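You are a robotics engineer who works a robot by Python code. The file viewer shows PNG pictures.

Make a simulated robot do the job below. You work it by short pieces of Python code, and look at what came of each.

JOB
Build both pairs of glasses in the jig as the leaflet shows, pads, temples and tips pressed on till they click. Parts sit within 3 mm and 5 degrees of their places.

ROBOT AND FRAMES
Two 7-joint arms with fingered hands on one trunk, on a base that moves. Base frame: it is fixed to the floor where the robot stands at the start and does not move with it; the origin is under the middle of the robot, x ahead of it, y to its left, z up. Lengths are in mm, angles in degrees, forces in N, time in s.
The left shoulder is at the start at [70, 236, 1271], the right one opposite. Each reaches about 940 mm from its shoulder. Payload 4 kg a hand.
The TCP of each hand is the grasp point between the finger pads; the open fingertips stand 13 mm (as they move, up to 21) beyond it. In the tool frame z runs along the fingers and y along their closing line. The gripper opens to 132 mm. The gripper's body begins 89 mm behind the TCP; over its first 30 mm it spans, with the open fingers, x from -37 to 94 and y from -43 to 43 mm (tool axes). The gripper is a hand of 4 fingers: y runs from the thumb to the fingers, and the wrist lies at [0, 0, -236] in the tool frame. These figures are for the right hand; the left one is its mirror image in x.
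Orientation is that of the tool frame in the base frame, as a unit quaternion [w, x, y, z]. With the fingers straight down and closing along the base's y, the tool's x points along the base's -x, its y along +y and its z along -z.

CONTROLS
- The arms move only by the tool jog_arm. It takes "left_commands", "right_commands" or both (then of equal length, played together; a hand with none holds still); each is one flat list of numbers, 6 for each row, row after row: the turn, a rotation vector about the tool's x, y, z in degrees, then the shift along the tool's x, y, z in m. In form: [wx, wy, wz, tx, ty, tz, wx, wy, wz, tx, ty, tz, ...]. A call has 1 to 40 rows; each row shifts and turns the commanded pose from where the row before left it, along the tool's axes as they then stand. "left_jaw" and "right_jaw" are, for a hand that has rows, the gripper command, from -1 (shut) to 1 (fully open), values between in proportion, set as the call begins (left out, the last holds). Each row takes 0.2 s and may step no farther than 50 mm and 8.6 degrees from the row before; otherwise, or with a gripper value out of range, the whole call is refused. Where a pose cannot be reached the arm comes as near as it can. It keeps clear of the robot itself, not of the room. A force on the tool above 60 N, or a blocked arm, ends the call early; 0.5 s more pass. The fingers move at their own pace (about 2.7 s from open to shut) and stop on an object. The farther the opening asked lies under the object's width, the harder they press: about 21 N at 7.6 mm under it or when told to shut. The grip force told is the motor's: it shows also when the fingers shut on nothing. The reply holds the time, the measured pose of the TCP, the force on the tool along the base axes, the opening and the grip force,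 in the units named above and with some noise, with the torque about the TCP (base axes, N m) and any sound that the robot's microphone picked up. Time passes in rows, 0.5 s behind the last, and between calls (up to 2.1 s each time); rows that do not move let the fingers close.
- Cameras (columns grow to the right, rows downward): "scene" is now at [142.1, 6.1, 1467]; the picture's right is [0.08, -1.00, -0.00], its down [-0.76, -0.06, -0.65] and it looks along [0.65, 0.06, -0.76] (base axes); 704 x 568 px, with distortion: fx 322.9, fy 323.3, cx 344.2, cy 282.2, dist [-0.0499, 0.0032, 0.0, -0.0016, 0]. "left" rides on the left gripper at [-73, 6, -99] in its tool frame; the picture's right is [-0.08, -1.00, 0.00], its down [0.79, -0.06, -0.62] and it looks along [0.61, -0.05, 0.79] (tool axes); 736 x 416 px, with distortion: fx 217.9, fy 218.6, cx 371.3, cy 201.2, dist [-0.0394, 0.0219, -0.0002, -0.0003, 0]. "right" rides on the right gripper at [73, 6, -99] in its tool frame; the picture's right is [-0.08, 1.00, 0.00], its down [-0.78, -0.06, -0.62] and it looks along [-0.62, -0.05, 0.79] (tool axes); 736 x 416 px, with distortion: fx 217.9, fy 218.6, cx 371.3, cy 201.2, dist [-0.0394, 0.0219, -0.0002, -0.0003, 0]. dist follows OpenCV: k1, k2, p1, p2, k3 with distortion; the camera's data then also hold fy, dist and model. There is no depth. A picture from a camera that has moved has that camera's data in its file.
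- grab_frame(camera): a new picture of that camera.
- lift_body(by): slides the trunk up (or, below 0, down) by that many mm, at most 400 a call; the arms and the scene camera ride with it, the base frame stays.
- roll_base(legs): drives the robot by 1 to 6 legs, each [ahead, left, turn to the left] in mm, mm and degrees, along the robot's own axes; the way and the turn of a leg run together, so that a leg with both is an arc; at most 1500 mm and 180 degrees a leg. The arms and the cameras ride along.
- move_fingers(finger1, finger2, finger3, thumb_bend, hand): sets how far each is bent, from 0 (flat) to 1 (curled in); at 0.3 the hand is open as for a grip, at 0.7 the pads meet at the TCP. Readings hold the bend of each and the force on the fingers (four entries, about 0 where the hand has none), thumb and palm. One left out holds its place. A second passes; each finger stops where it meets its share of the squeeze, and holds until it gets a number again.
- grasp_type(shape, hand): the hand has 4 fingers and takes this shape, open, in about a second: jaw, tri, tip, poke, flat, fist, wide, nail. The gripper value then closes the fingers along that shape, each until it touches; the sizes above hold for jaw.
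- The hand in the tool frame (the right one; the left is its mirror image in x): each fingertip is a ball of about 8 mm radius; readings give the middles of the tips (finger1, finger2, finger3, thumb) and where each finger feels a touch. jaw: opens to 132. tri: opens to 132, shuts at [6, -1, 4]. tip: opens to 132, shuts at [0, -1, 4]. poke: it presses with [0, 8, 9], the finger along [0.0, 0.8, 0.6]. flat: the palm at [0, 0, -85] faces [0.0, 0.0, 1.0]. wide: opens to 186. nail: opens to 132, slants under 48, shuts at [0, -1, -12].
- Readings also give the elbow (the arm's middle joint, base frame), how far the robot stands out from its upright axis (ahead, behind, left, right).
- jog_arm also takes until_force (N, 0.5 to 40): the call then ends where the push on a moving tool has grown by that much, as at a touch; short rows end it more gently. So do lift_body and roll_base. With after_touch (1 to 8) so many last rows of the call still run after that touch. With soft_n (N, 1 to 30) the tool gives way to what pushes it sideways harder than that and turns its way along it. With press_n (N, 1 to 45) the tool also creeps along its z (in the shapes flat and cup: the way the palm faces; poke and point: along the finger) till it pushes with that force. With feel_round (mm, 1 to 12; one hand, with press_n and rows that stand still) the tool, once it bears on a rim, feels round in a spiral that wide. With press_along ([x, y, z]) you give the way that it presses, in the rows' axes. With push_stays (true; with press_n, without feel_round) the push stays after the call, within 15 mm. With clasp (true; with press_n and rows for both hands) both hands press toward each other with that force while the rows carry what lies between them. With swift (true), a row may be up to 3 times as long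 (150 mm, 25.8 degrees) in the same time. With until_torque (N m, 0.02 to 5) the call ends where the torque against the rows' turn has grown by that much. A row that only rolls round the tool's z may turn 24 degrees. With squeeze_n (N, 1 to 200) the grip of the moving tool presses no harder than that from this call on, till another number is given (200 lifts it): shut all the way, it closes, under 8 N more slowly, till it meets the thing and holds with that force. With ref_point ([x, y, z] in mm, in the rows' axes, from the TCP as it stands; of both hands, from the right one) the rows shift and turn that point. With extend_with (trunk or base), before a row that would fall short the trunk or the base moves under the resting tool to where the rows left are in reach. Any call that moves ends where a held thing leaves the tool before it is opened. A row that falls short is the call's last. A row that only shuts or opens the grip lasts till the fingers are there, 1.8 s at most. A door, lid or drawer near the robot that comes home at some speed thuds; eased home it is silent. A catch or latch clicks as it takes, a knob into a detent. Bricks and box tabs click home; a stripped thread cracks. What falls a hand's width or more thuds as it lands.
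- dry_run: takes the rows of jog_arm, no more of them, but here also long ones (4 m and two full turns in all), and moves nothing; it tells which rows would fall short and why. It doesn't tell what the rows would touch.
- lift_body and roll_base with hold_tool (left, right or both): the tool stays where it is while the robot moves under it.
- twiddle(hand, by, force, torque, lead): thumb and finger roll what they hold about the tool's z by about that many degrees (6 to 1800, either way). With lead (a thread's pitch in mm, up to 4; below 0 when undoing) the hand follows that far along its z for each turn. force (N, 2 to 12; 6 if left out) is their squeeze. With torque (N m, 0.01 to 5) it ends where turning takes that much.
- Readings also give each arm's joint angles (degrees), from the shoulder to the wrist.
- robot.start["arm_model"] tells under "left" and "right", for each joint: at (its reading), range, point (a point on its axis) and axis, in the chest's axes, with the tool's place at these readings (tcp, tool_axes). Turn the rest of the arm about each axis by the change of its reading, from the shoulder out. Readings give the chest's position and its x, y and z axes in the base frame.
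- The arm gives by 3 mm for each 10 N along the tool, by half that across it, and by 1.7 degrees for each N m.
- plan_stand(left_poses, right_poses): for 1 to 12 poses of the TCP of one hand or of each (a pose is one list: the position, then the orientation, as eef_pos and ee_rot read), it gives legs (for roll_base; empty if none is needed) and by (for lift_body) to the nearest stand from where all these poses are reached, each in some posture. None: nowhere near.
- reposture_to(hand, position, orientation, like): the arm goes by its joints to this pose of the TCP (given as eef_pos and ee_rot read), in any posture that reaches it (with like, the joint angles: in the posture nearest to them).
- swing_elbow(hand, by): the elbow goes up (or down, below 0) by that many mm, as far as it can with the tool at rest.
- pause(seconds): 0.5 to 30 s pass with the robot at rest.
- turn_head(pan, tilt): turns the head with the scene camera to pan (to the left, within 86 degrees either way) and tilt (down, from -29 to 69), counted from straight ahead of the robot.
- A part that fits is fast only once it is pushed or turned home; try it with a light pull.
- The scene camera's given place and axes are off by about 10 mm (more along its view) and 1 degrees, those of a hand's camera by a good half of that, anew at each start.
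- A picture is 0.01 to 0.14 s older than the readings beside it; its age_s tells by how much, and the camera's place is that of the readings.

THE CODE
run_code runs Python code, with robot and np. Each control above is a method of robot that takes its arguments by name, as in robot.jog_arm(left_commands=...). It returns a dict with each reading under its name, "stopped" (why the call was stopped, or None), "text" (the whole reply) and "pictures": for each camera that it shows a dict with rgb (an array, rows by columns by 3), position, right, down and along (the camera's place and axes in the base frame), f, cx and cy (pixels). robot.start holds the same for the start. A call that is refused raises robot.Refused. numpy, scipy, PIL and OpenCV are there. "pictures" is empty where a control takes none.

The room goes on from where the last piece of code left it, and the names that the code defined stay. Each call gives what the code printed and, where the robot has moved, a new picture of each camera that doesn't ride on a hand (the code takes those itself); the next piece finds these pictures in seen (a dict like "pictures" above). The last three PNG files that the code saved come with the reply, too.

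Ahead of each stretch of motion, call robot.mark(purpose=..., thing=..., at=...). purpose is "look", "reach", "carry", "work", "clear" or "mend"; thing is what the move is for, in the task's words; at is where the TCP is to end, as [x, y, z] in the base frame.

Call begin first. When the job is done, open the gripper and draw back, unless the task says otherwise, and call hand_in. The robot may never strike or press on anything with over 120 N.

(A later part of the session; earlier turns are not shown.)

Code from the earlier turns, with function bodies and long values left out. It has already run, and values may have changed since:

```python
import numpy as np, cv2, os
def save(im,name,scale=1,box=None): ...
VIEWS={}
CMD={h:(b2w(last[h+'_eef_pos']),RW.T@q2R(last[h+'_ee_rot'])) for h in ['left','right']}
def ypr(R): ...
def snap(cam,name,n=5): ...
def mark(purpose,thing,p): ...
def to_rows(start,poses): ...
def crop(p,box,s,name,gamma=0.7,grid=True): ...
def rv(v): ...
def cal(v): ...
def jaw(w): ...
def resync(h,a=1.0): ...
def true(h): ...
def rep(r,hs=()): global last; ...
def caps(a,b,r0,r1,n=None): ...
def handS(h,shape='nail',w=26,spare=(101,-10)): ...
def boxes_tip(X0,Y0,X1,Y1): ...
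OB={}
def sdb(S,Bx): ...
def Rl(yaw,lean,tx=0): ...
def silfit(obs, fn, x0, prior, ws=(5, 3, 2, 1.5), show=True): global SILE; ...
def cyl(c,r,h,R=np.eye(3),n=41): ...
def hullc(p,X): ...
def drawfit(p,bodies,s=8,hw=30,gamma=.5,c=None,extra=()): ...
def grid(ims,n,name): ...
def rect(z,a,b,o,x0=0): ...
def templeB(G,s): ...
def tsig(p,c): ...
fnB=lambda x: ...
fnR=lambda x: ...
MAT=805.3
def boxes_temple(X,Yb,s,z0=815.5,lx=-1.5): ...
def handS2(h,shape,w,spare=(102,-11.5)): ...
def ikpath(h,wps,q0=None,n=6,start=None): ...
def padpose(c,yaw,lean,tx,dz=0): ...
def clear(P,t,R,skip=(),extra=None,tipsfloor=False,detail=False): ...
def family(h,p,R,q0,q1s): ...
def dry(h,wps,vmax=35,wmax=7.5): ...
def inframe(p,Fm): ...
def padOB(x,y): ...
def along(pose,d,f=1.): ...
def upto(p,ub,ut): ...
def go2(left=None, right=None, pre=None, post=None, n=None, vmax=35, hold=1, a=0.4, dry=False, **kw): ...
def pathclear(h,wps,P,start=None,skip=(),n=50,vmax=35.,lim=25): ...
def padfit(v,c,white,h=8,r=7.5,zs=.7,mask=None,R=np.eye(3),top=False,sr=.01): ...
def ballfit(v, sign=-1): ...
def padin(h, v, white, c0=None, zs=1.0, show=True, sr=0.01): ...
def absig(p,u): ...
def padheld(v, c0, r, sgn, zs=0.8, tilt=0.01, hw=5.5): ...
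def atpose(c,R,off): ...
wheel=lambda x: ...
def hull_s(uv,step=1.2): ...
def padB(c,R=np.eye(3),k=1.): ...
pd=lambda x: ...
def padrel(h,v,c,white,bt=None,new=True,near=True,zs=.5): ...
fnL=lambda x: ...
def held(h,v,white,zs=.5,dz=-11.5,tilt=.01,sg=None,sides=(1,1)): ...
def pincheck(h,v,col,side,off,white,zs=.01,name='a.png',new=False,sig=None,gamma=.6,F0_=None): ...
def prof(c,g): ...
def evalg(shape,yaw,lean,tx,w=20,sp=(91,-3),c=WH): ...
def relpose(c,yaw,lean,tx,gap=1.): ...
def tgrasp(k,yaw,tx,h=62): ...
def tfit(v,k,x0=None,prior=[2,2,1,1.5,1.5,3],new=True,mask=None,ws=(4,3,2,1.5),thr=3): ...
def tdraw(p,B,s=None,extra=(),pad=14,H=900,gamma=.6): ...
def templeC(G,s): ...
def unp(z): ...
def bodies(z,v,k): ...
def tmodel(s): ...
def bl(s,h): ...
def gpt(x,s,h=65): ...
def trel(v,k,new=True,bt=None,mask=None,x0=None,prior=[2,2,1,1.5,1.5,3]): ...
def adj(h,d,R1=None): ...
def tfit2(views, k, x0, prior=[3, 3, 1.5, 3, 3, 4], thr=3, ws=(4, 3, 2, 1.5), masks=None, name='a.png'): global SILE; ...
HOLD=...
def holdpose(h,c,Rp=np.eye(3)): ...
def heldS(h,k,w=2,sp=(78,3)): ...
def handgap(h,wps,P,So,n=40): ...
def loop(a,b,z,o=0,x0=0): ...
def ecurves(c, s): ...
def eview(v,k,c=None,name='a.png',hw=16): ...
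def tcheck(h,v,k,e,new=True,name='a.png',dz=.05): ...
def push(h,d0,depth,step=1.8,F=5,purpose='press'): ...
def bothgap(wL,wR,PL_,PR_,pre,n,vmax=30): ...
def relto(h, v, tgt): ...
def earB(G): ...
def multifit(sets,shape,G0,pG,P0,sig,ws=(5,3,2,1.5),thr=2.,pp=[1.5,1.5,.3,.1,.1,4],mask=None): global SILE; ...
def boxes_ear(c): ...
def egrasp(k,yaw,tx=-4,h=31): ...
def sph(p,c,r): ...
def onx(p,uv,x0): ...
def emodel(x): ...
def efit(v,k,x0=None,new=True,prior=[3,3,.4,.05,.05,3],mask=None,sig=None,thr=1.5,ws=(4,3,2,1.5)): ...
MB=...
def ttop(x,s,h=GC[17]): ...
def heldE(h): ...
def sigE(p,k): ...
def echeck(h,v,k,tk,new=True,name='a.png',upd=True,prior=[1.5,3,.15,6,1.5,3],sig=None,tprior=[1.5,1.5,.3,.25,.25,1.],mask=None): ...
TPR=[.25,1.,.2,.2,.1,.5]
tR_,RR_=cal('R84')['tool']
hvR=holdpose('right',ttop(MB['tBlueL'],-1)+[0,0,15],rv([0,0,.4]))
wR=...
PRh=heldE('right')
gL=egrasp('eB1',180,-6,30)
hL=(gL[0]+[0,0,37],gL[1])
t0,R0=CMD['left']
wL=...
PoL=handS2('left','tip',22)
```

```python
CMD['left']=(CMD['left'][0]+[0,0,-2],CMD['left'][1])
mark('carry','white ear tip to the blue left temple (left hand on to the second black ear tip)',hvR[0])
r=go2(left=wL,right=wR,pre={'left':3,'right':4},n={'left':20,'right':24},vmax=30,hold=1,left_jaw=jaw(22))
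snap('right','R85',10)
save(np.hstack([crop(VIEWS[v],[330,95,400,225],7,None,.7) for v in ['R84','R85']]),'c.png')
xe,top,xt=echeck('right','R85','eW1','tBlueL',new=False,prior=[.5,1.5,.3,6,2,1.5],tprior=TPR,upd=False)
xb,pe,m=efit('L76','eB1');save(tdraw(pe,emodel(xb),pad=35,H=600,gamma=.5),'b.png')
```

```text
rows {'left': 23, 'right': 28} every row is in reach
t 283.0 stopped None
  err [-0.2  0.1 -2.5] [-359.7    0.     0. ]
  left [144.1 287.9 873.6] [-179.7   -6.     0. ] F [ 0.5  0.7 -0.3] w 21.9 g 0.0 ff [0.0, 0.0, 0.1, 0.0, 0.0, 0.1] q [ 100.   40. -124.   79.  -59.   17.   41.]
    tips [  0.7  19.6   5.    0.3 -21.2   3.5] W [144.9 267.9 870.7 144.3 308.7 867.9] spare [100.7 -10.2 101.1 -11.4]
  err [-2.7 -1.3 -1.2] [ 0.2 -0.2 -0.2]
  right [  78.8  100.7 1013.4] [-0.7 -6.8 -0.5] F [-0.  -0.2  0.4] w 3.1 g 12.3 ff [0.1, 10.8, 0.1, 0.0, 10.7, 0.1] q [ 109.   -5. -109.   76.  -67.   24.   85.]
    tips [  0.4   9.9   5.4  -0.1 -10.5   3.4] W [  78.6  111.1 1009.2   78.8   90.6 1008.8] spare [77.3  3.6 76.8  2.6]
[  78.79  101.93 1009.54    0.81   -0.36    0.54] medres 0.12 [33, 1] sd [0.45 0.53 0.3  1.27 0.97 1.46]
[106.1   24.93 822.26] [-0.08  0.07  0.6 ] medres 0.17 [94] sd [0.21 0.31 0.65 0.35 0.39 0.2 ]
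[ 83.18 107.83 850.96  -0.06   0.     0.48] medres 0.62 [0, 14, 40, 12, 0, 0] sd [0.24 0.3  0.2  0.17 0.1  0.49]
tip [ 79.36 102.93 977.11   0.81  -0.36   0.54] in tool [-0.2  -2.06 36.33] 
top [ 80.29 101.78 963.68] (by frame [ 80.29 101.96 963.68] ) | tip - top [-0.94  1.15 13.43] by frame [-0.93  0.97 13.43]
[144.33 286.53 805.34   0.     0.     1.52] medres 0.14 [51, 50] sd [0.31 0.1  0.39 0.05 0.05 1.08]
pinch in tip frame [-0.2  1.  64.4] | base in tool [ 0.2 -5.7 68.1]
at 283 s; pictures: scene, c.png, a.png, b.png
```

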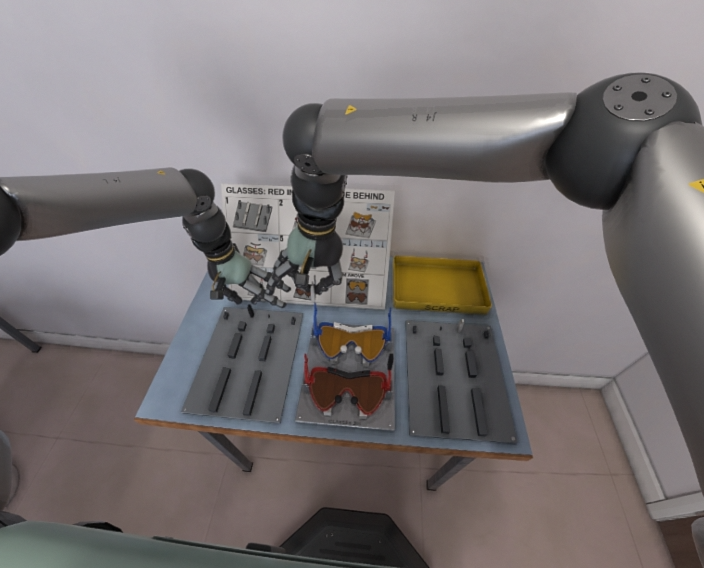

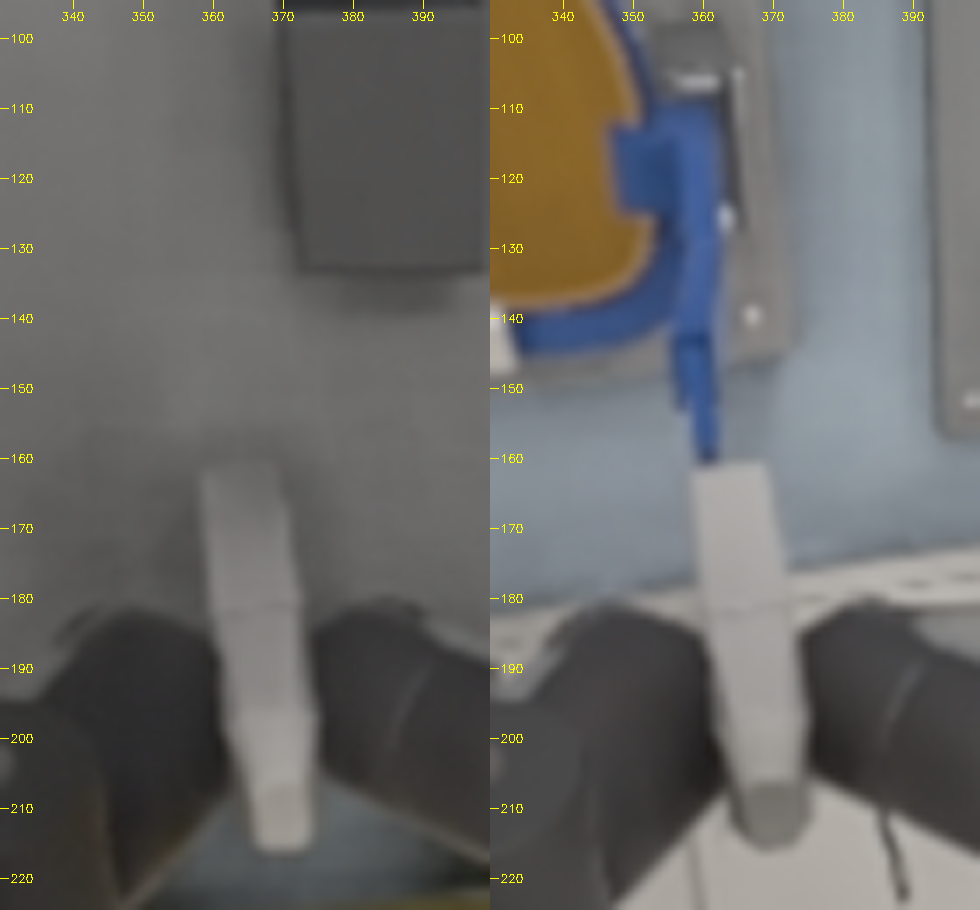

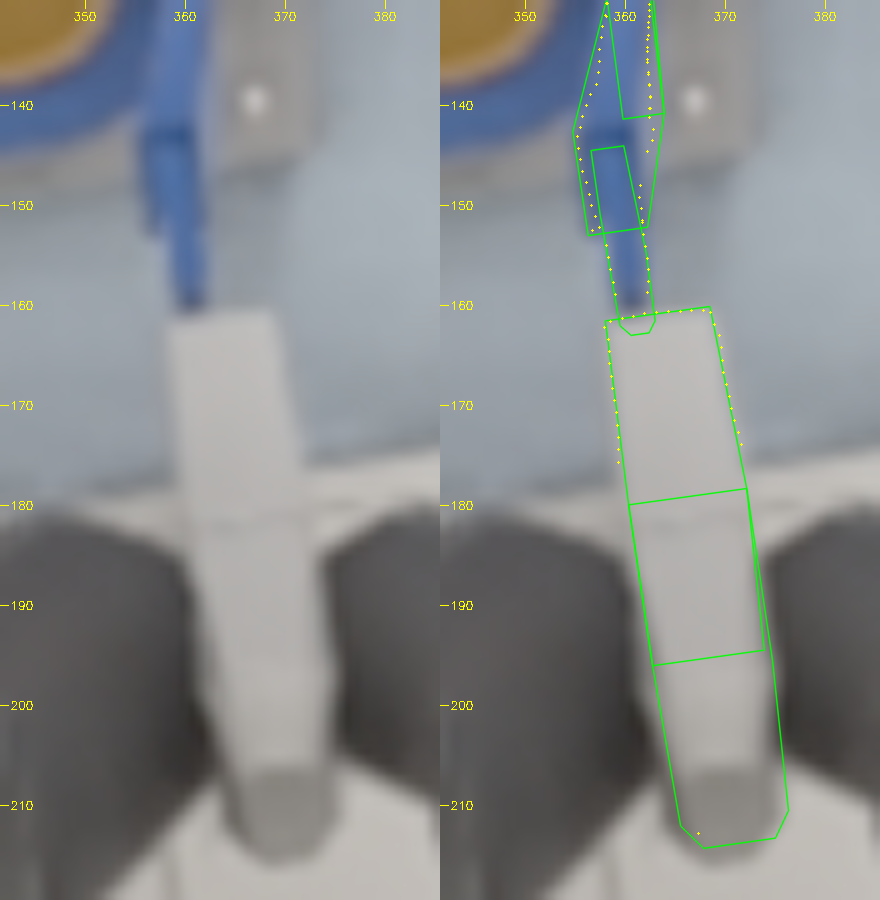

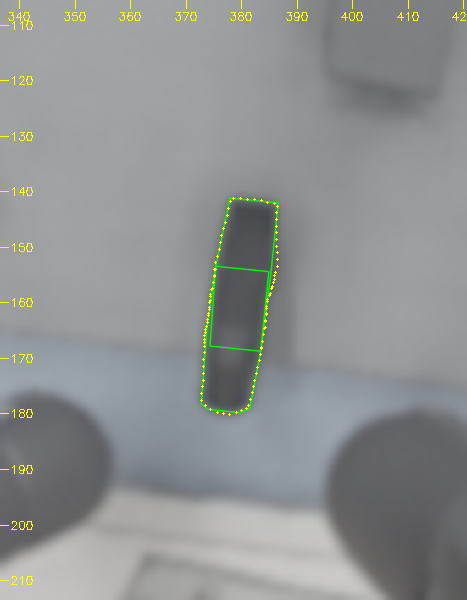

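```python
t,R=cal('R85')['tool'];HOLD['right']=(np.array([-.2,-1.9,36.35]),R.T@rv([2.1,-.2,.5]))
tg=holdpose('right',top+[0,0,3.0],rv([0,0,.5]));print(tg[0]-t,ypr(tg[1]))
t0,R0=CMD['right'];tr=(t0+tg[0]-t,tg[1]@R.T@R0)
t1,R1=CMD['left'];tl=(t1+[.2,-.9,-34.4],R1)
mark('carry','white ear tip down to the temple top (left hand round the black ear tip)',tr[0])
r=go2(right=[(tr[0]+[0,0,6],tr[1]),tr],left=[(t1+[.2,-.9,-8],R1),tl],n={'right':6,'left':8},hold=1,a=0)
xe,top,xt=echeck('right','R86','eW1','tBlueL',prior=[.3,.7,.3,.7,.5,1.5],tprior=TPR,upd=False)
xb,pe,m=efit('L77','eB1');print(ballfit('L77').ravel());save(tdraw(pe,emodel(xb),pad=70,H=700,gamma=.6),'b.png')
```

```text
[  1.1   0.  -10.4] [-0.7 -4.7 -0.4]
rows {'left': 8, 'right': 6} every row is in reach
t 284.8 stopped None
  err [-1.9  0.7 -0.5] [ 0.3 -0.1 -0.1]
  left [142.5 287.6 840.3] [-179.6   -6.1   -0. ] F [-0.3 -0.9 -0.2] w 21.9 g 0.1 ff [0.0, 0.0, 0.0, 0.1, 0.0, 0.0] q [  96.   39. -124.   77.  -57.   15.   41.]
    tips [  0.7  19.6   5.    0.3 -21.2   3.5] W [143.3 267.6 837.4 142.7 308.4 834.6] spare [100.7 -10.2 101.1 -11.4]
  err [-1.1  0.8 -1.5] [ 0.1  0.1 -0.3]
  right [  80.4  102.3 1002.3] [-0.6 -4.5 -0.5] F [ 0.  -0.1 -0.6] w 3.1 g 12.2 ff [0.0, 10.7, 0.0, 0.0, 10.7, 0.1] q [ 109.   -8. -110.   73.  -68.   24.   84.]
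    tips [  0.4   9.9   5.4  -0.1 -10.5   3.4] W [ 80.1 112.6 997.7  80.4  92.1 998.1] spare [77.3  3.6 76.8  2.6]
[ 80.39 102.66 998.42  -0.27  -0.11   0.47] medres 0.17 [35, 0] sd [0.24 0.29 0.28 0.6  0.43 1.45]
[105.76  25.76 821.91] [-0.1   0.07  0.53] medres 0.18 [93] sd [0.2  0.32 0.65 0.35 0.39 0.2 ]
[ 82.95 108.93 850.58  -0.04   0.01   0.5 ] medres 0.52 [0, 11, 34, 6, 0, 0] sd [0.24 0.3  0.2  0.18 0.1  0.5 ]
tip [ 80.86 103.27 965.92  -0.27  -0.11   0.47] in tool [-0.19 -1.87 36.35] 
top [ 80.08 102.83 963.3 ] (by frame [ 80.04 102.83 963.29] ) | tip - top [0.79 0.44 2.62] by frame [0.82 0.45 2.63]
[142.89 287.99 805.36   0.    -0.     1.43] medres 0.26 [65, 63] sd [0.31 0.08 0.38 0.05 0.05 0.87]
pinch in tip frame [-0.4 -0.8 31.1] | base in tool [ 0.4 -4.  34.7]
[ -0.1  19.1   5.   -0.4 -20.3   3.5]
at 285 s; pictures: scene, a.png, b.png
```

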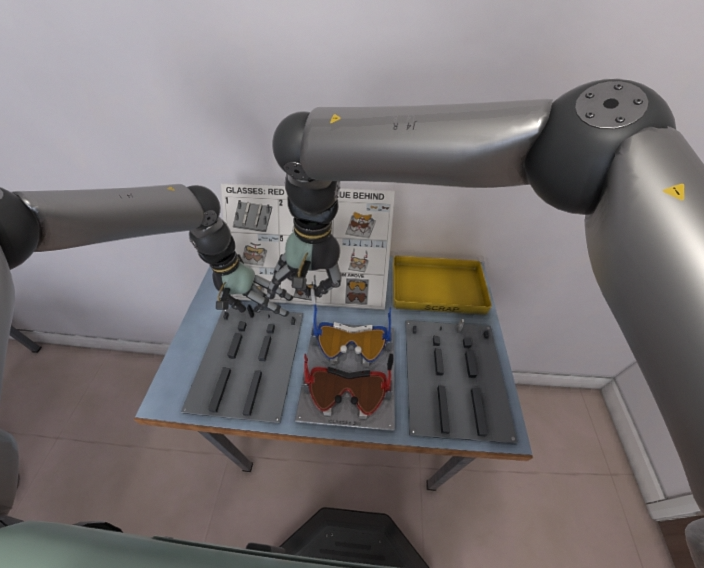

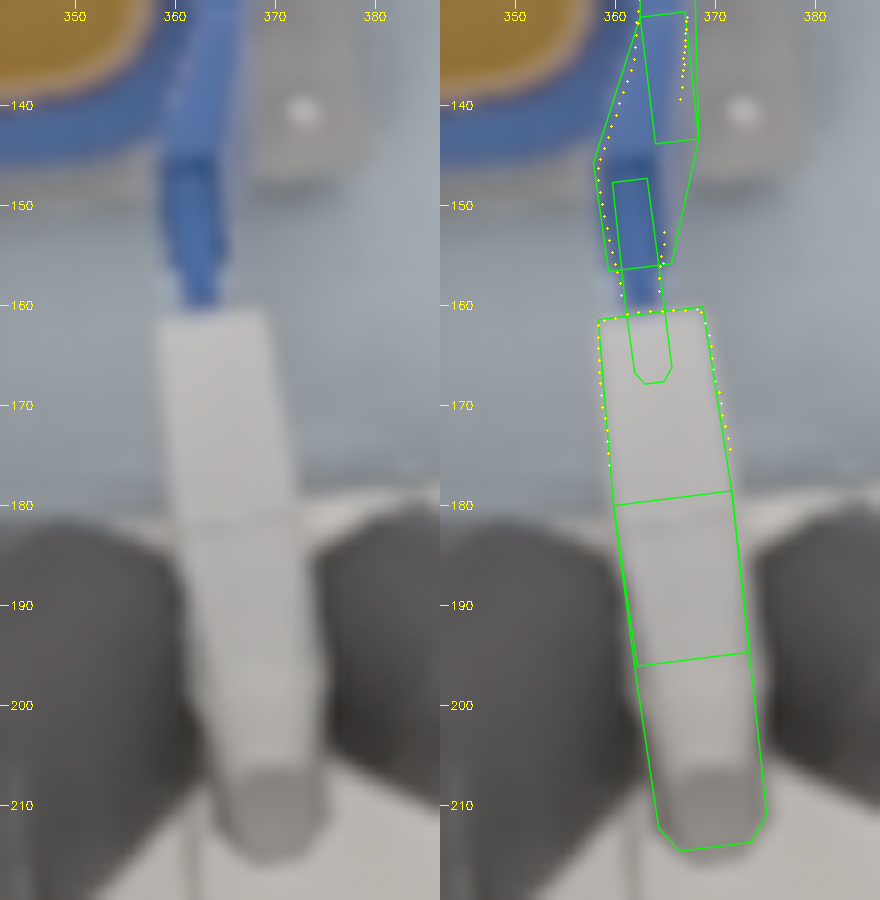

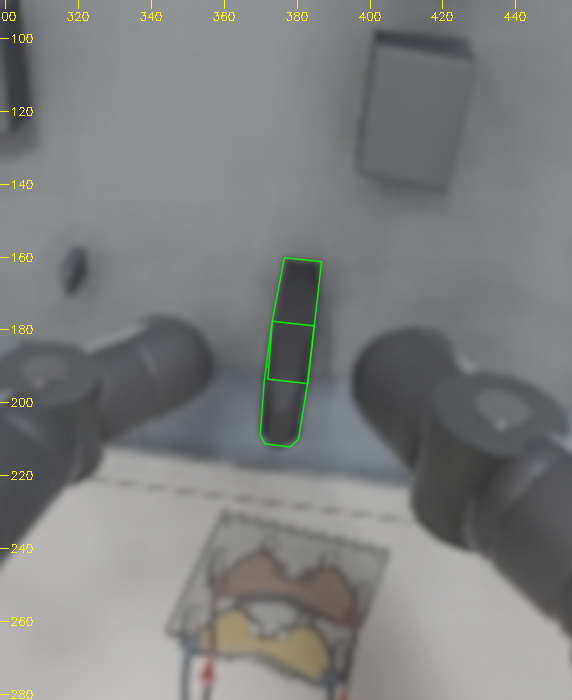

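```python
t0,R0=CMD['right'];poses=[(t0+[-.2,-.35,0],R0),(t0+[-.4,-.7,0],R0)]
rows=np.vstack([to_rows(CMD['right'],poses),np.zeros((3,6))]);CMD['right']=poses[-1]
r=robot.jog_arm(left_commands=[0]*6*5,right_commands=rows.ravel().tolist(),left_jaw=-1,squeeze_n=12);rep(r,('left','right'))
print(r['left_finger forces'],r['left_fingertips'],r.get('left_touch'))
xe,top,xt=echeck('right','R87','eW1','tBlueL',prior=[.3,.7,.3,.7,.5,1.5],tprior=TPR,upd=False)
```

```text
t 287.2 stopped None
  left [142.4 287.8 840.4] [-179.6   -6.    -0. ] F [ 0.7  0.7 -0.6] w 3.5 g 11.7
  right [  81.8  100.6 1003.5] [-0.6 -4.5 -0.5] F [-0.   0.9 -0.2] w 3.1 g 12.2
[0.1, 10.7, 0.1, 0.0, 10.8, 0.0] [[-23.0, 79.8, 2.8], [0.2, 9.2, 5.5], [22.5, 81.8, 1.5], [-0.9, -10.9, 3.0]] [None, [-0.6, 3.6, 4.1], None, [-0.4, -3.4, 4.3]]
[ 81.83 101.01 999.62  -0.28  -0.15   0.5 ] medres 0.16 [35, 0] sd [0.24 0.29 0.28 0.6  0.43 1.45]
[107.61  25.03 822.75] [-0.14  0.11  0.57] medres 0.16 [94] sd [0.2  0.32 0.64 0.35 0.39 0.2 ]
[ 84.76 108.07 851.38  -0.05   0.01   0.42] medres 0.67 [0, 16, 41, 4, 0, 0] sd [0.25 0.28 0.2  0.18 0.1  0.49]
tip [ 82.33 101.62 967.12  -0.28  -0.15   0.5 ] in tool [-0.2  -1.87 36.34] 
top [ 81.87 102.   964.1 ] (by frame [ 81.86 102.1  964.1 ] ) | tip - top [ 0.46 -0.38  3.02] by frame [ 0.47 -0.48  3.03]
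at 287 s; pictures: scene, a.png
```

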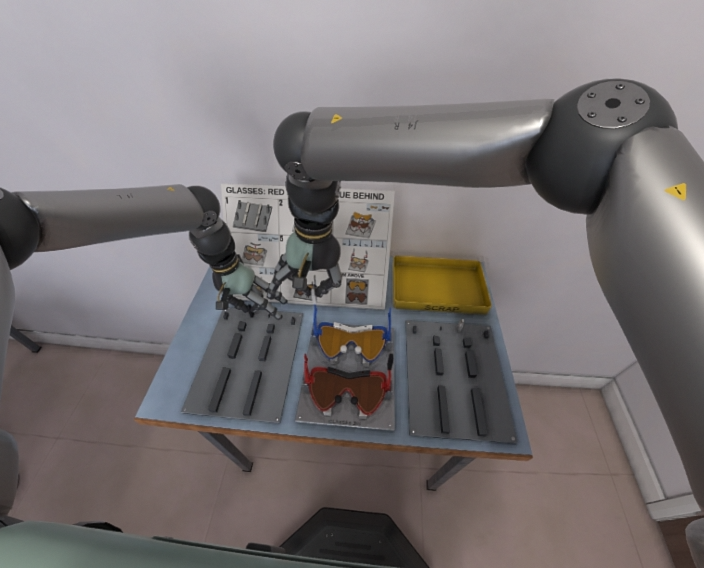

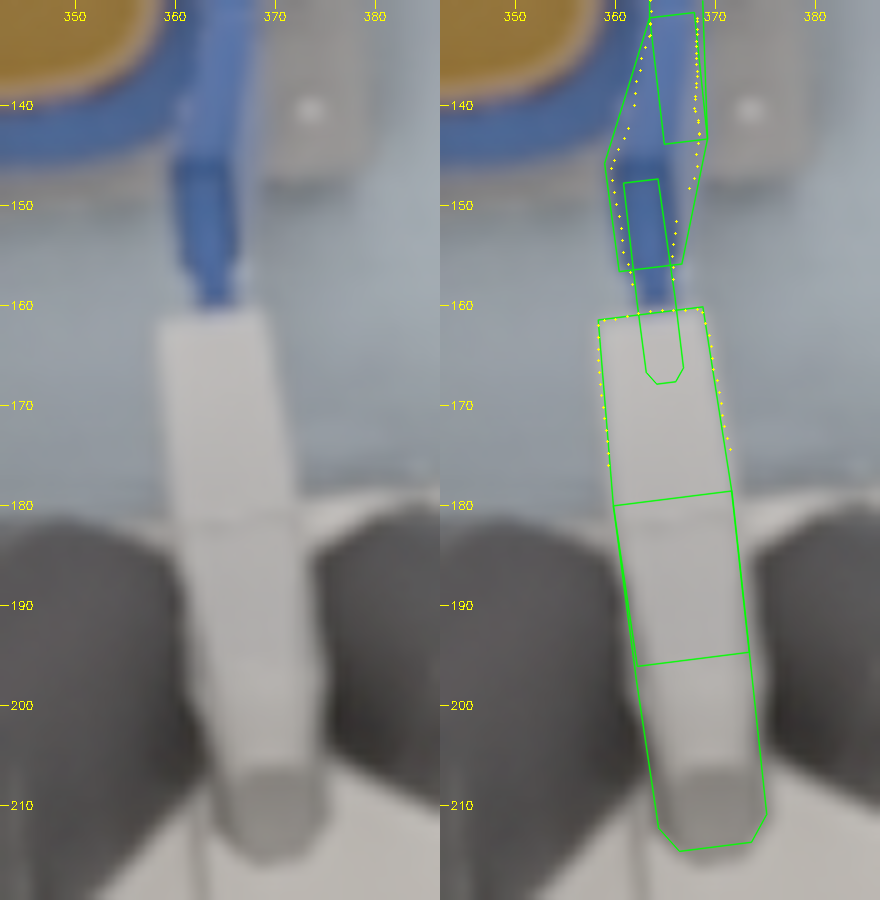

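```python
def push2(h,d0,gap,thing):
    t0,R0=CMD[h];d0=np.r_[d0,0];a=gap+8;tot=gap+25+2.3
    P1=[(t0+d0+[0,0,-a*k/4],R0) for k in range(1,5)];P2=[(t0+d0+[0,0,-z],R0) for z in np.linspace(a,tot,9)[1:]]
    mark('work',thing,P2[-1][0])
    r=robot.jog_arm(**{h+'_commands':to_rows(CMD[h],P1).ravel().tolist()},until_force=3.5);rep(r,(h,))
    if r['stopped'] is None:
        r=robot.jog_arm(**{h+'_commands':to_rows(P1[-1],P2).ravel().tolist()},until_force=11);rep(r,(h,))
        CMD[h]=P2[-1]
        if r['stopped'] is not None: resync(h)
    else: resync(h)
    print(r[h+'_finger forces'],r[h+'_fingertips'],r.get(h+'_touch'));return r
r=push2('right',[0,.1],3.0,'press the white ear tip onto the blue left temple')
xe,top,xt=echeck('right','R88','eW1','tBlueL',prior=[.3,.7,.3,.7,.5,1.5],tprior=TPR,upd=False)
xb,pe,m=efit('L78','eB1',prior=[3,3,.3,4,.5,3],x0=xb,mask=lambda q,Nn,X:(X[:,2]<MAT+19)|(X[:,2]>MAT+41));save(tdraw(pe,emodel(xb),pad=30,H=700,gamma=.5),'b.png')
```

```text
t 288.4 stopped None
  right [ 80.1 101.7 992.5] [-0.7 -4.5 -0.5] F [-0.8  1.   0.7] w 3.1 g 12.5
t 290.4 stopped None
  right [ 80.7 100.8 975.1] [-0.7 -4.6 -0.4] F [ 0.  -0.1  5.1] w 3.1 g 12.2
  >> heard: snap
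[0.1, 11.8, 0.0, 0.0, 12.0, 0.0] [[22.9, 77.3, 3.6], [0.4, 9.9, 5.4], [-23.2, 76.8, 2.6], [0.2, -10.1, 2.9]] [None, [-0.6, 4.2, 4.7], None, [-0.6, -3.6, 3.0]]
[ 80.76 101.32 971.18  -0.12  -0.13   0.44] medres 0.26 [33, 4] sd [0.23 0.29 0.28 0.59 0.41 1.44]
[106.58  25.01 821.55] [-0.1   0.09  0.48] medres 0.17 [95] sd [0.19 0.3  0.56 0.33 0.38 0.19]
[ 83.86 107.85 850.25  -0.03   0.01   0.37] medres 0.42 [0, 18, 20, 0, 0, 0] sd [0.25 0.26 0.2  0.19 0.1  0.49]
tip [ 81.24 102.02 938.69  -0.12  -0.13   0.44] in tool [-0.24 -1.71 36.37] 
top [ 80.97 101.74 962.97] (by frame [ 80.93 102.1  962.96] ) | tip - top [  0.27   0.28 -24.28] by frame [  0.31  -0.07 -24.27]
[143.64 287.58 805.39   1.24   0.14   2.59] medres 0.15 [46, 9] sd [0.3  0.18 0.29 0.71 0.43 1.39]
pinch in tip frame [-1.4  0.2 31. ] | base in tool [ 1.3 -3.8 34.6]
at 290 s; pictures: scene, a.png, b.png
```

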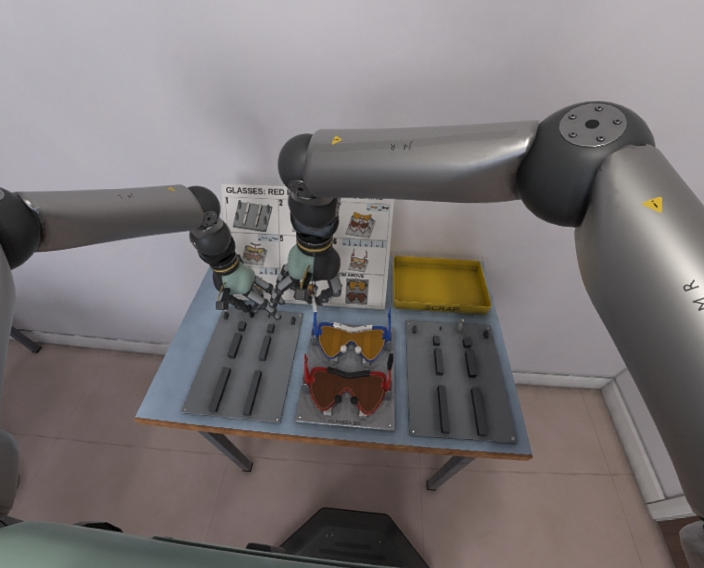

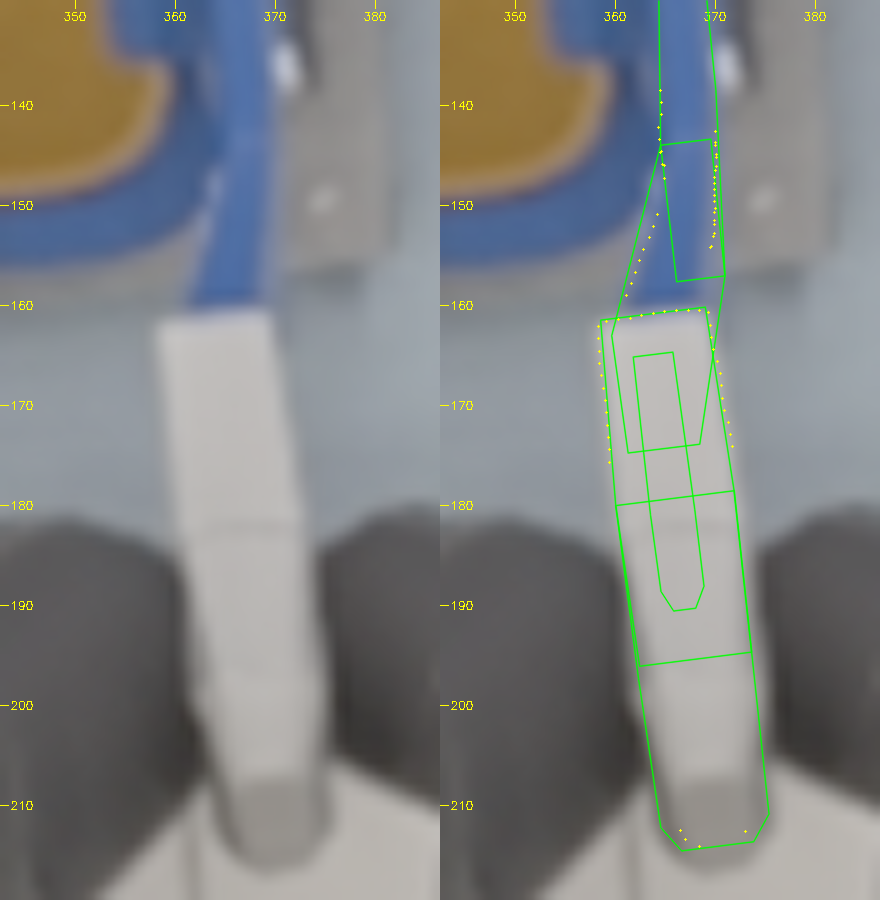

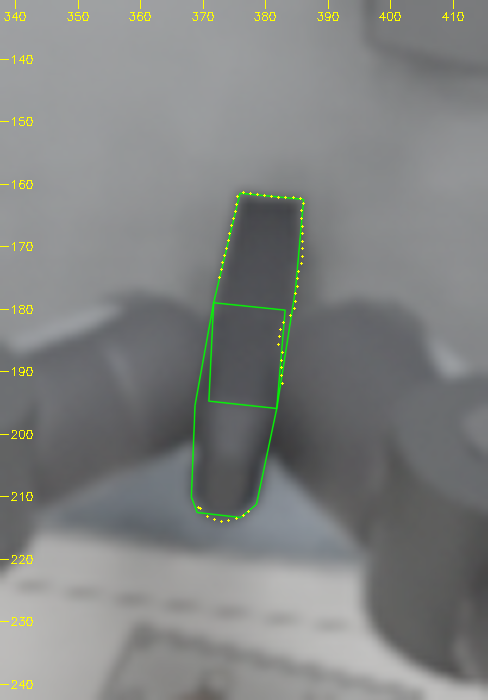

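```python
OB['cBlueL']=boxes_ear(np.array([81.2,102.2,938.5]));OB.pop('eB1',None)
tL_,RL_=cal('L78')['tool'];HOLD['left']=(np.array([1.2,-3.8,34.7]),RL_.T@rv([1.0,0,1.]))
MB['tRedL'][:2]=[-33.0,108.3]
hvL=holdpose('left',ttop(MB['tRedL'],-1)+[0,0,15],rv([0,0,.4]));print(hvL[0],ypr(hvL[1]))
resync('left',.7)
t0,R0=CMD['left']
wL=[(t0+[0,0,14],R0),(t0+[0,0,55],R0),(np.array([105,280,975.]),R0),(np.array([35,235,1025.]),hvL[1]),(np.array([-28,130,1032.]),hvL[1]),hvL]
PLh=heldE('left');pathclear('left',wL,PLh,n=100,lim=45);ikpath('left',wL+[holdpose('left',ttop(MB['tRedL'],-1,88))])
gR=egrasp('eW2',0,-4.5,30);hR=(gR[0]+[0,0,37],gR[1]);print(clear(handS2('right','tip',22),*gR,skip=['eW2'],detail=True),clear(handS2('right','tip',5,(78,4)),*gR,skip=['eW2'],detail=True))
t,R=true('right');t0,R0=CMD['right'];CMD['right']=(np.r_[t[:2],t[2]-1.5],R0);t0,R0=CMD['right']
wR=[(t0+[0,0,26],R0),(t0+[0,0,48],R0),(np.array([105,-50,1025.]),gR[1]),(np.array([138,-205,990.]),gR[1]),(hR[0]+[-2,0,35],gR[1]),hR]
PoR=handS2('right','tip',22);pathclear('right',wR,PoR,n=100,lim=45);ikpath('right',wR+[gR])
bothgap(wL,wR,PLh,PoR,{'left':3,'right':3},{'left':22,'right':20})
go2(left=wL,right=wR,pre={'left':3,'right':3},n={'left':22,'right':20},vmax=30,dry=True)
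```

```text
[ -37.1  102.6 1013.2] [179.8  -7.   -0. ]
left clear: {'mat': (0.6, 'part', 0), 'trayR': (20.9, 'spare', 0), 'pegs': (26.6, 'spare', 0), 'leaflet': (43.7, 'spare', 0), 'mRedL': (13.7, 'part', 99)}
[143. 287. 854.] [-179.7   -6.    -0. ] q [  89.   41. -109.   74.  -68.   10.   35.] err 0.0 margin 16
[143. 287. 895.] [-179.7   -6.    -0. ] q [  96.   41. -113.   77.  -69.   13.   37.] err 0.0 margin 15
[105. 280. 975.] [-179.7   -6.    -0. ] q [ 110.   46. -118.   92.  -72.   17.   45.] err 0.0 margin 12
[  35.  235. 1025.] [179.8  -7.   -0. ] q [ 120.   50. -119.  112.  -73.   19.   60.] err 0.0 margin 11
[ -28.  130. 1032.] [179.8  -7.   -0. ] q [ 120.   41. -113.  125.  -68.   18.   84.] err 0.0 margin 16
[ -37.  103. 1013.] [179.8  -7.   -0. ] q [ 117.   37. -112.  126.  -66.   14.   89.] err 0.0 margin 18
[-37. 103. 974.] [179.4  -7.   -0. ] q [ 110.   37. -112.  125.  -66.    8.   87.] err 0.0 margin 18
[(23.0, 'trayB', 'tipT'), (24.8, 'scrap', 'spare'), (26.1, 'pegs', 'spare'), (37.1, 'mat', 'thumb')] [(16.6, 'trayB', 'spare'), (22.8, 'scrap', 'spare'), (24.7, 'pegs', 'spare'), (27.7, 'mat', 'spare')]
right clear: {'cBlueL': (6.2, 'tipF', 0), 'mBlueL': (8.6, 'tipF', 0), 'eW2': (19.1, 'tipT', 99)}
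[  81.  101. 1000.] [-0.8 -4.6 -0.2] q [ 110.   -8. -113.   72.  -66.   27.   84.] err 0.0 margin 15
[  81.  101. 1022.] [-0.8 -4.6 -0.2] q [ 113.   -8. -113.   73.  -66.   30.   85.] err 0.0 margin 15
[ 105.  -50. 1025.] [-0.  -4.5  0. ] q [ 114.   13. -116.   87.  -66.   26.   75.] err 0.0 margin 18
[ 138. -205.  990.] [-0.  -4.5  0. ] q [ 110.   30. -118.   86.  -70.   21.   56.] err 0.0 margin 14
[ 146. -237.  911.] [-0.  -4.5  0. ] q [  98.   33. -114.   80.  -69.   13.   48.] err 0.0 margin 15
[ 148. -237.  876.] [-0.  -4.5  0. ] q [  93.   32. -112.   77.  -68.   10.   46.] err 0.0 margin 16
[ 148. -237.  839.] [-0.  -4.5  0. ] q [  88.   31. -109.   73.  -67.    7.   43.] err 0.0 margin 17
gaps [52, 52, 52, 53, 55, 56, 63, 82, 98, 119, 137, 154, 170, 187, 204, 221, 233, 237, 242, 247, 249, 250, 245, 234, 228]
rows {'left': 25, 'right': 23} every row is in reach
at 290 s; pictures: scene
```

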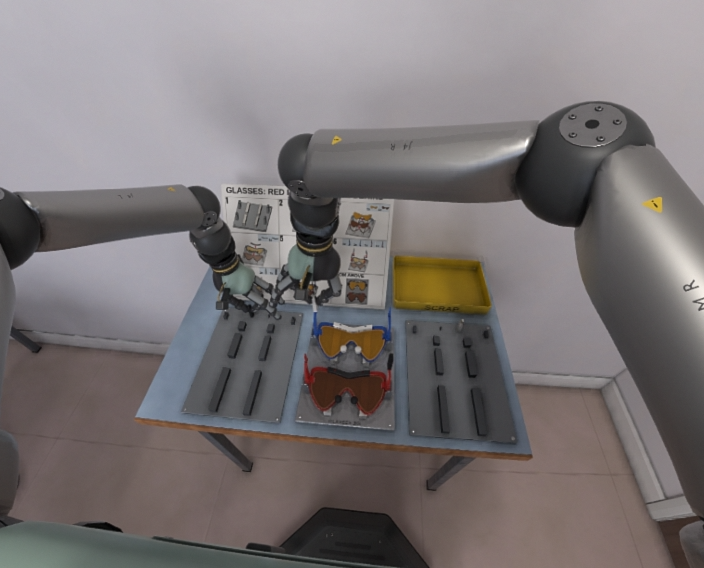

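```python
mark('carry','black ear tip to the red left temple (right hand on to the last white ear tip)',hvL[0])
r=go2(left=wL,right=wR,pre={'left':3,'right':3},n={'left':22,'right':20},vmax=30,hold=1,right_jaw=jaw(22))
snap('left','L79',10)
save(np.hstack([crop(VIEWS[v],[345,95,415,225],7,None,.55) for v in ['L78','L79']]),'c.png')
xe,top,xt=echeck('left','L79','eB1','tRedL',new=False,prior=[.5,1.5,.3,6,2,1.5],tprior=TPR,upd=False)
xw,pe,m=efit('R89','eW2',mask=lambda q,Nn,X:X[:,2]>MAT+12);save(tdraw(pe,emodel(xw),pad=35,H=600,gamma=.7),'b.png')
```

```text
rows {'left': 25, 'right': 23} every row is in reach
t 298.4 stopped None
  err [ 1.4  1.1 -0.2] [-0.3 -0.2 -0. ]
  left [ -35.6  103.7 1013. ] [179.5  -7.2  -0.1] F [ 0.9  0.  -0.6] w 3.4 g 11.8 ff [0.0, 10.7, 0.1, 0.0, 10.6, 0.0] q [ 116.   38. -112.  127.  -66.   14.   88.]
    tips [  0.2   9.2   5.5  -0.9 -10.9   3. ] W [ -35.5   93.9 1008.7  -36.4  114.2 1008.6] spare [78.1  2.8 76.   2.7]
  err [-1.3 -0.7  1.2] [-0.3  0.  -0. ]
  right [ 146.7 -237.2  877.4] [-0.3 -4.5 -0. ] F [-0.7  0.2  0.9] w 22.5 g 0.1 ff [0.0, 0.0, 0.0, 0.1, 0.0, 0.1] q [ 100.   30. -125.   81.  -58.   16.   53.]
    tips [  0.   19.4   4.1   0.7 -21.1   3.6] W [ 146.8 -217.5  874.9  145.9 -257.9  872.2] spare [101.1 -10.4 102.8 -12.2]
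[ -35.42  103.16 1009.16   -0.96    0.23   -0.01] medres 0.12 [41, 9] sd [0.3  0.29 0.28 0.65 0.65 1.09]
[-10.08  25.21 822.4 ] [-0.15  0.07  0.42] medres 0.17 [95] sd [0.22 0.34 0.72 0.36 0.39 0.21]
[-32.8  107.99 850.99  -0.01  -0.01   0.39] medres 0.3 [0, 13, 35, 18, 0, 0] sd [0.23 0.29 0.2  0.17 0.1  0.49]
tip [-34.37 102.62 978.13  -0.96   0.23  -0.01] in tool [ 1.3  -3.32 34.7 ] 
top [-35.71 101.84 963.71] (by frame [-35.65 102.35 963.72] ) | tip - top [ 1.34  0.78 14.42] by frame [ 1.28  0.27 14.41]
[ 147.84 -235.91  805.36    0.     -0.      0.22] medres 0.28 [34, 46] sd [0.47 0.11 0.4  0.05 0.05 1.25]
pinch in tip frame [-1.1 -1.  68.2] | base in tool [-1.1 -4.4 71.9]
at 298 s; pictures: scene, c.png, a.png, b.png
```

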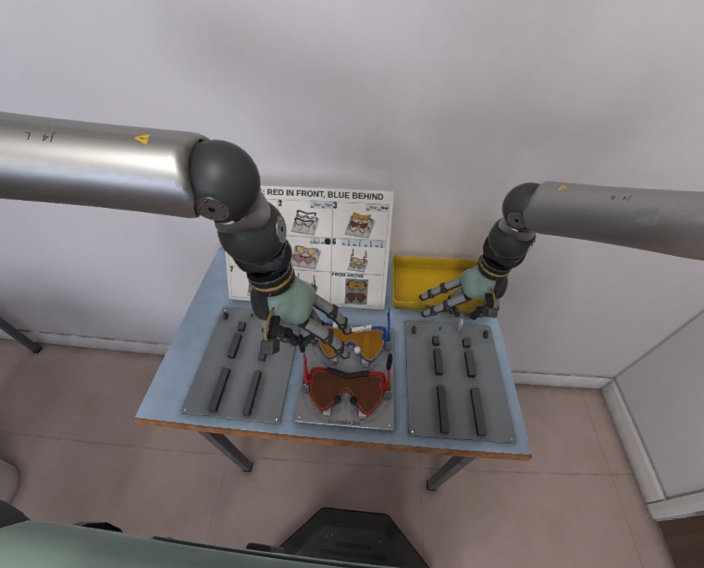

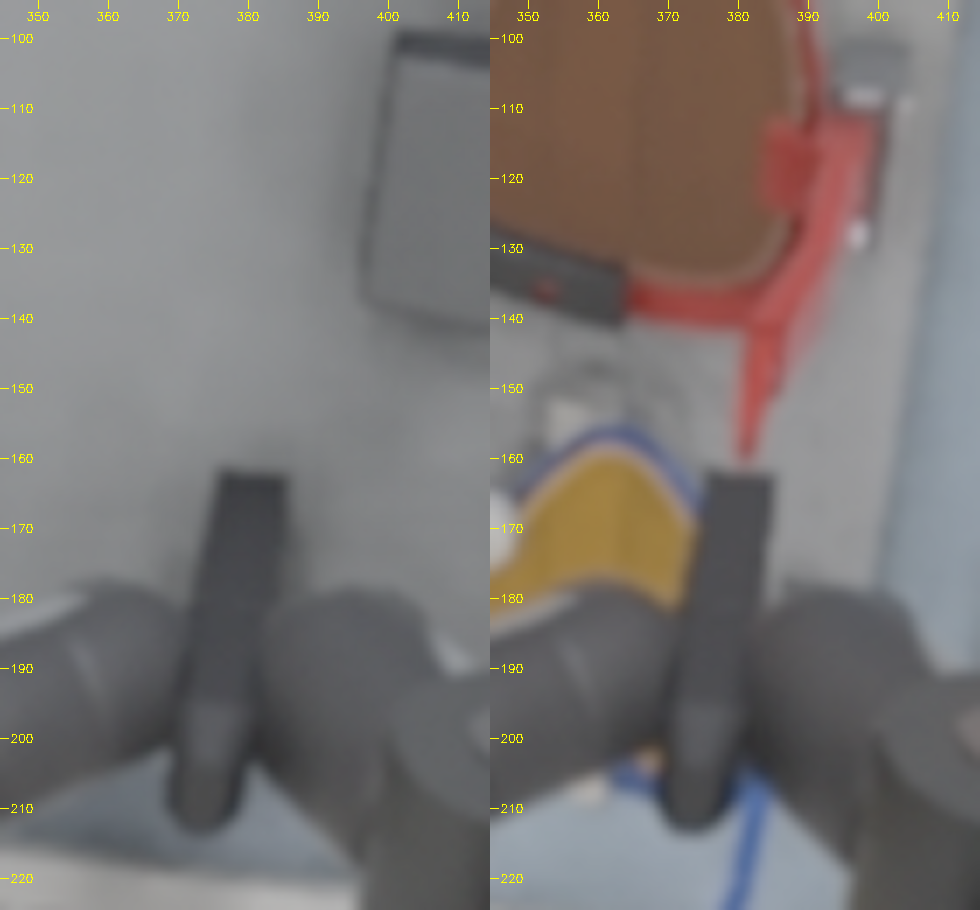

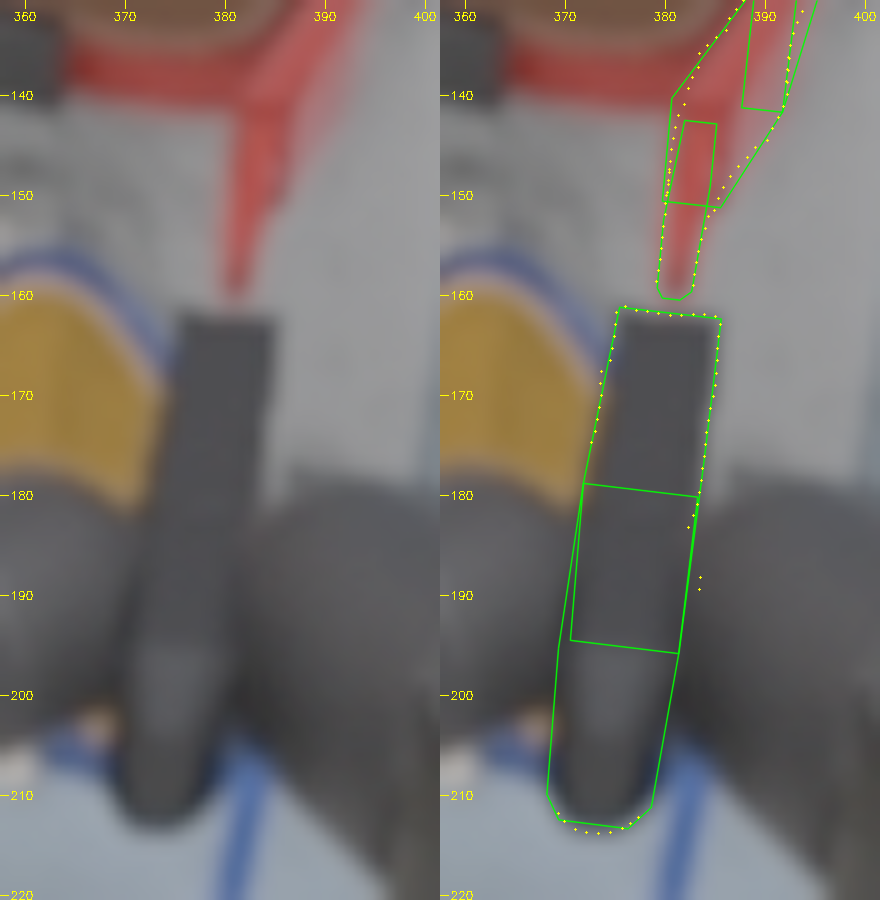

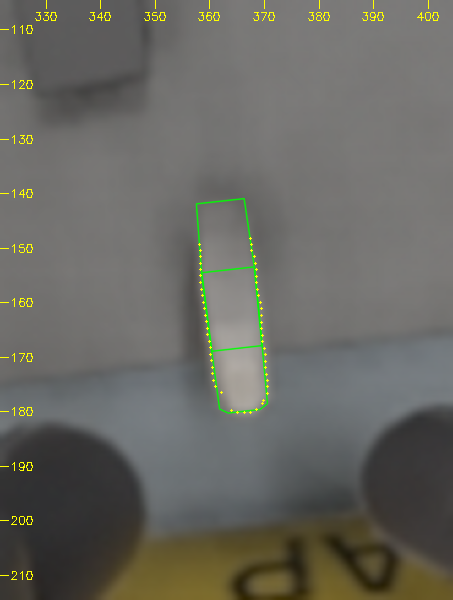

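```python
t,R=cal('L79')['tool'];HOLD['left']=(R.T@(xe[:3]-t),R.T@rv([-.8,.1,0]))
tg=holdpose('left',top+[.25,0,3.0],rv([0,0,.3]));print(tg[0]-t,ypr(tg[1]))
t0,R0=CMD['left'];tl=(t0+tg[0]-t,tg[1]@R.T@R0)
t1,R1=CMD['right'];tr=(t1+[.8,.7,-37.8],R1)
mark('carry','black ear tip down to the temple top (right hand round the white ear tip)',tl[0])
r=go2(left=[(tl[0]+[0,0,6],tl[1]),tl],right=[(t1+[.8,.7,-8],R1),tr],n={'left':6,'right':8},hold=1,a=0)
xe,top,xt=echeck('left','L80','eB1','tRedL',prior=[.3,.7,.3,1.5,.5,1.5],tprior=TPR,upd=False)
xw,pe,m=efit('R90','eW2',mask=lambda q,Nn,X:X[:,2]>MAT+12);print(ballfit('R90').ravel());save(tdraw(pe,emodel(xw),pad=70,H=700,gamma=.6),'b.png')
```

```text
[ -1.2  -1.3 -11.4] [179.8  -6.4   0. ]
rows {'left': 6, 'right': 8} every row is in reach
t 300.3 stopped None
  err [-1.2  1.  -0.2] [-0.1 -0.2  0.2]
  left [ -38.8  102.8 1001.5] [179.8  -6.5   0.2] F [ 0.1 -0.5  0.5] w 3.4 g 12.1 ff [0.0, 10.7, 0.0, 0.0, 10.7, 0.0] q [ 115.   37. -112.  128.  -66.   12.   90.]
    tips [  0.2   9.2   5.5  -0.9 -10.9   3. ] W [-38.6  93.1 997.1 -39.7 113.3 997.3] spare [78.1  2.8 76.   2.7]
  err [ 0.4  0.1 -0.3] [-0.1  0.   0.1]
  right [ 148.7 -236.   838.6] [-0.2 -4.5  0.1] F [-0.3  0.5  0.6] w 22.5 g 0.1 ff [0.0, 0.0, 0.0, 0.0, 0.1, 0.1] q [  96.   28. -126.   78.  -55.   14.   52.]
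    tips [  0.   19.4   4.1   0.7 -21.1   3.6] W [ 148.8 -216.3  836.   147.9 -256.7  833.3] spare [101.1 -10.4 102.8 -12.2]
[-38.73 102.47 997.67  -0.14  -0.18   0.45] medres 0.07 [39, 4] sd [0.23 0.29 0.28 0.63 0.42 1.1 ]
[-10.49  25.07 821.61] [-0.16  0.05  0.48] medres 0.16 [93] sd [0.21 0.34 0.69 0.35 0.39 0.2 ]
[-33.25 108.02 850.2   -0.04   0.01   0.37] medres 0.46 [0, 16, 40, 2, 0, 0] sd [0.24 0.28 0.2  0.19 0.1  0.49]
tip [-37.31 102.24 966.69  -0.14  -0.18   0.45] in tool [ 1.36 -3.35 34.66] 
top [-36.14 101.94 962.91] (by frame [-36.16 102.18 962.91] ) | tip - top [-1.18  0.3   3.77] by frame [-1.16  0.06  3.78]
[ 147.3  -235.89  805.37   -0.      0.     -1.96] medres 0.3 [44, 57] sd [0.46 0.09 0.39 0.05 0.05 1.02]
pinch in tip frame [ 1.4  0.2 29.3] | base in tool [ 1.3 -2.5 33.1]
[  0.5  20.3   4.1  -0.1 -19.6   3.6]
at 300 s; pictures: scene, a.png, b.png
```

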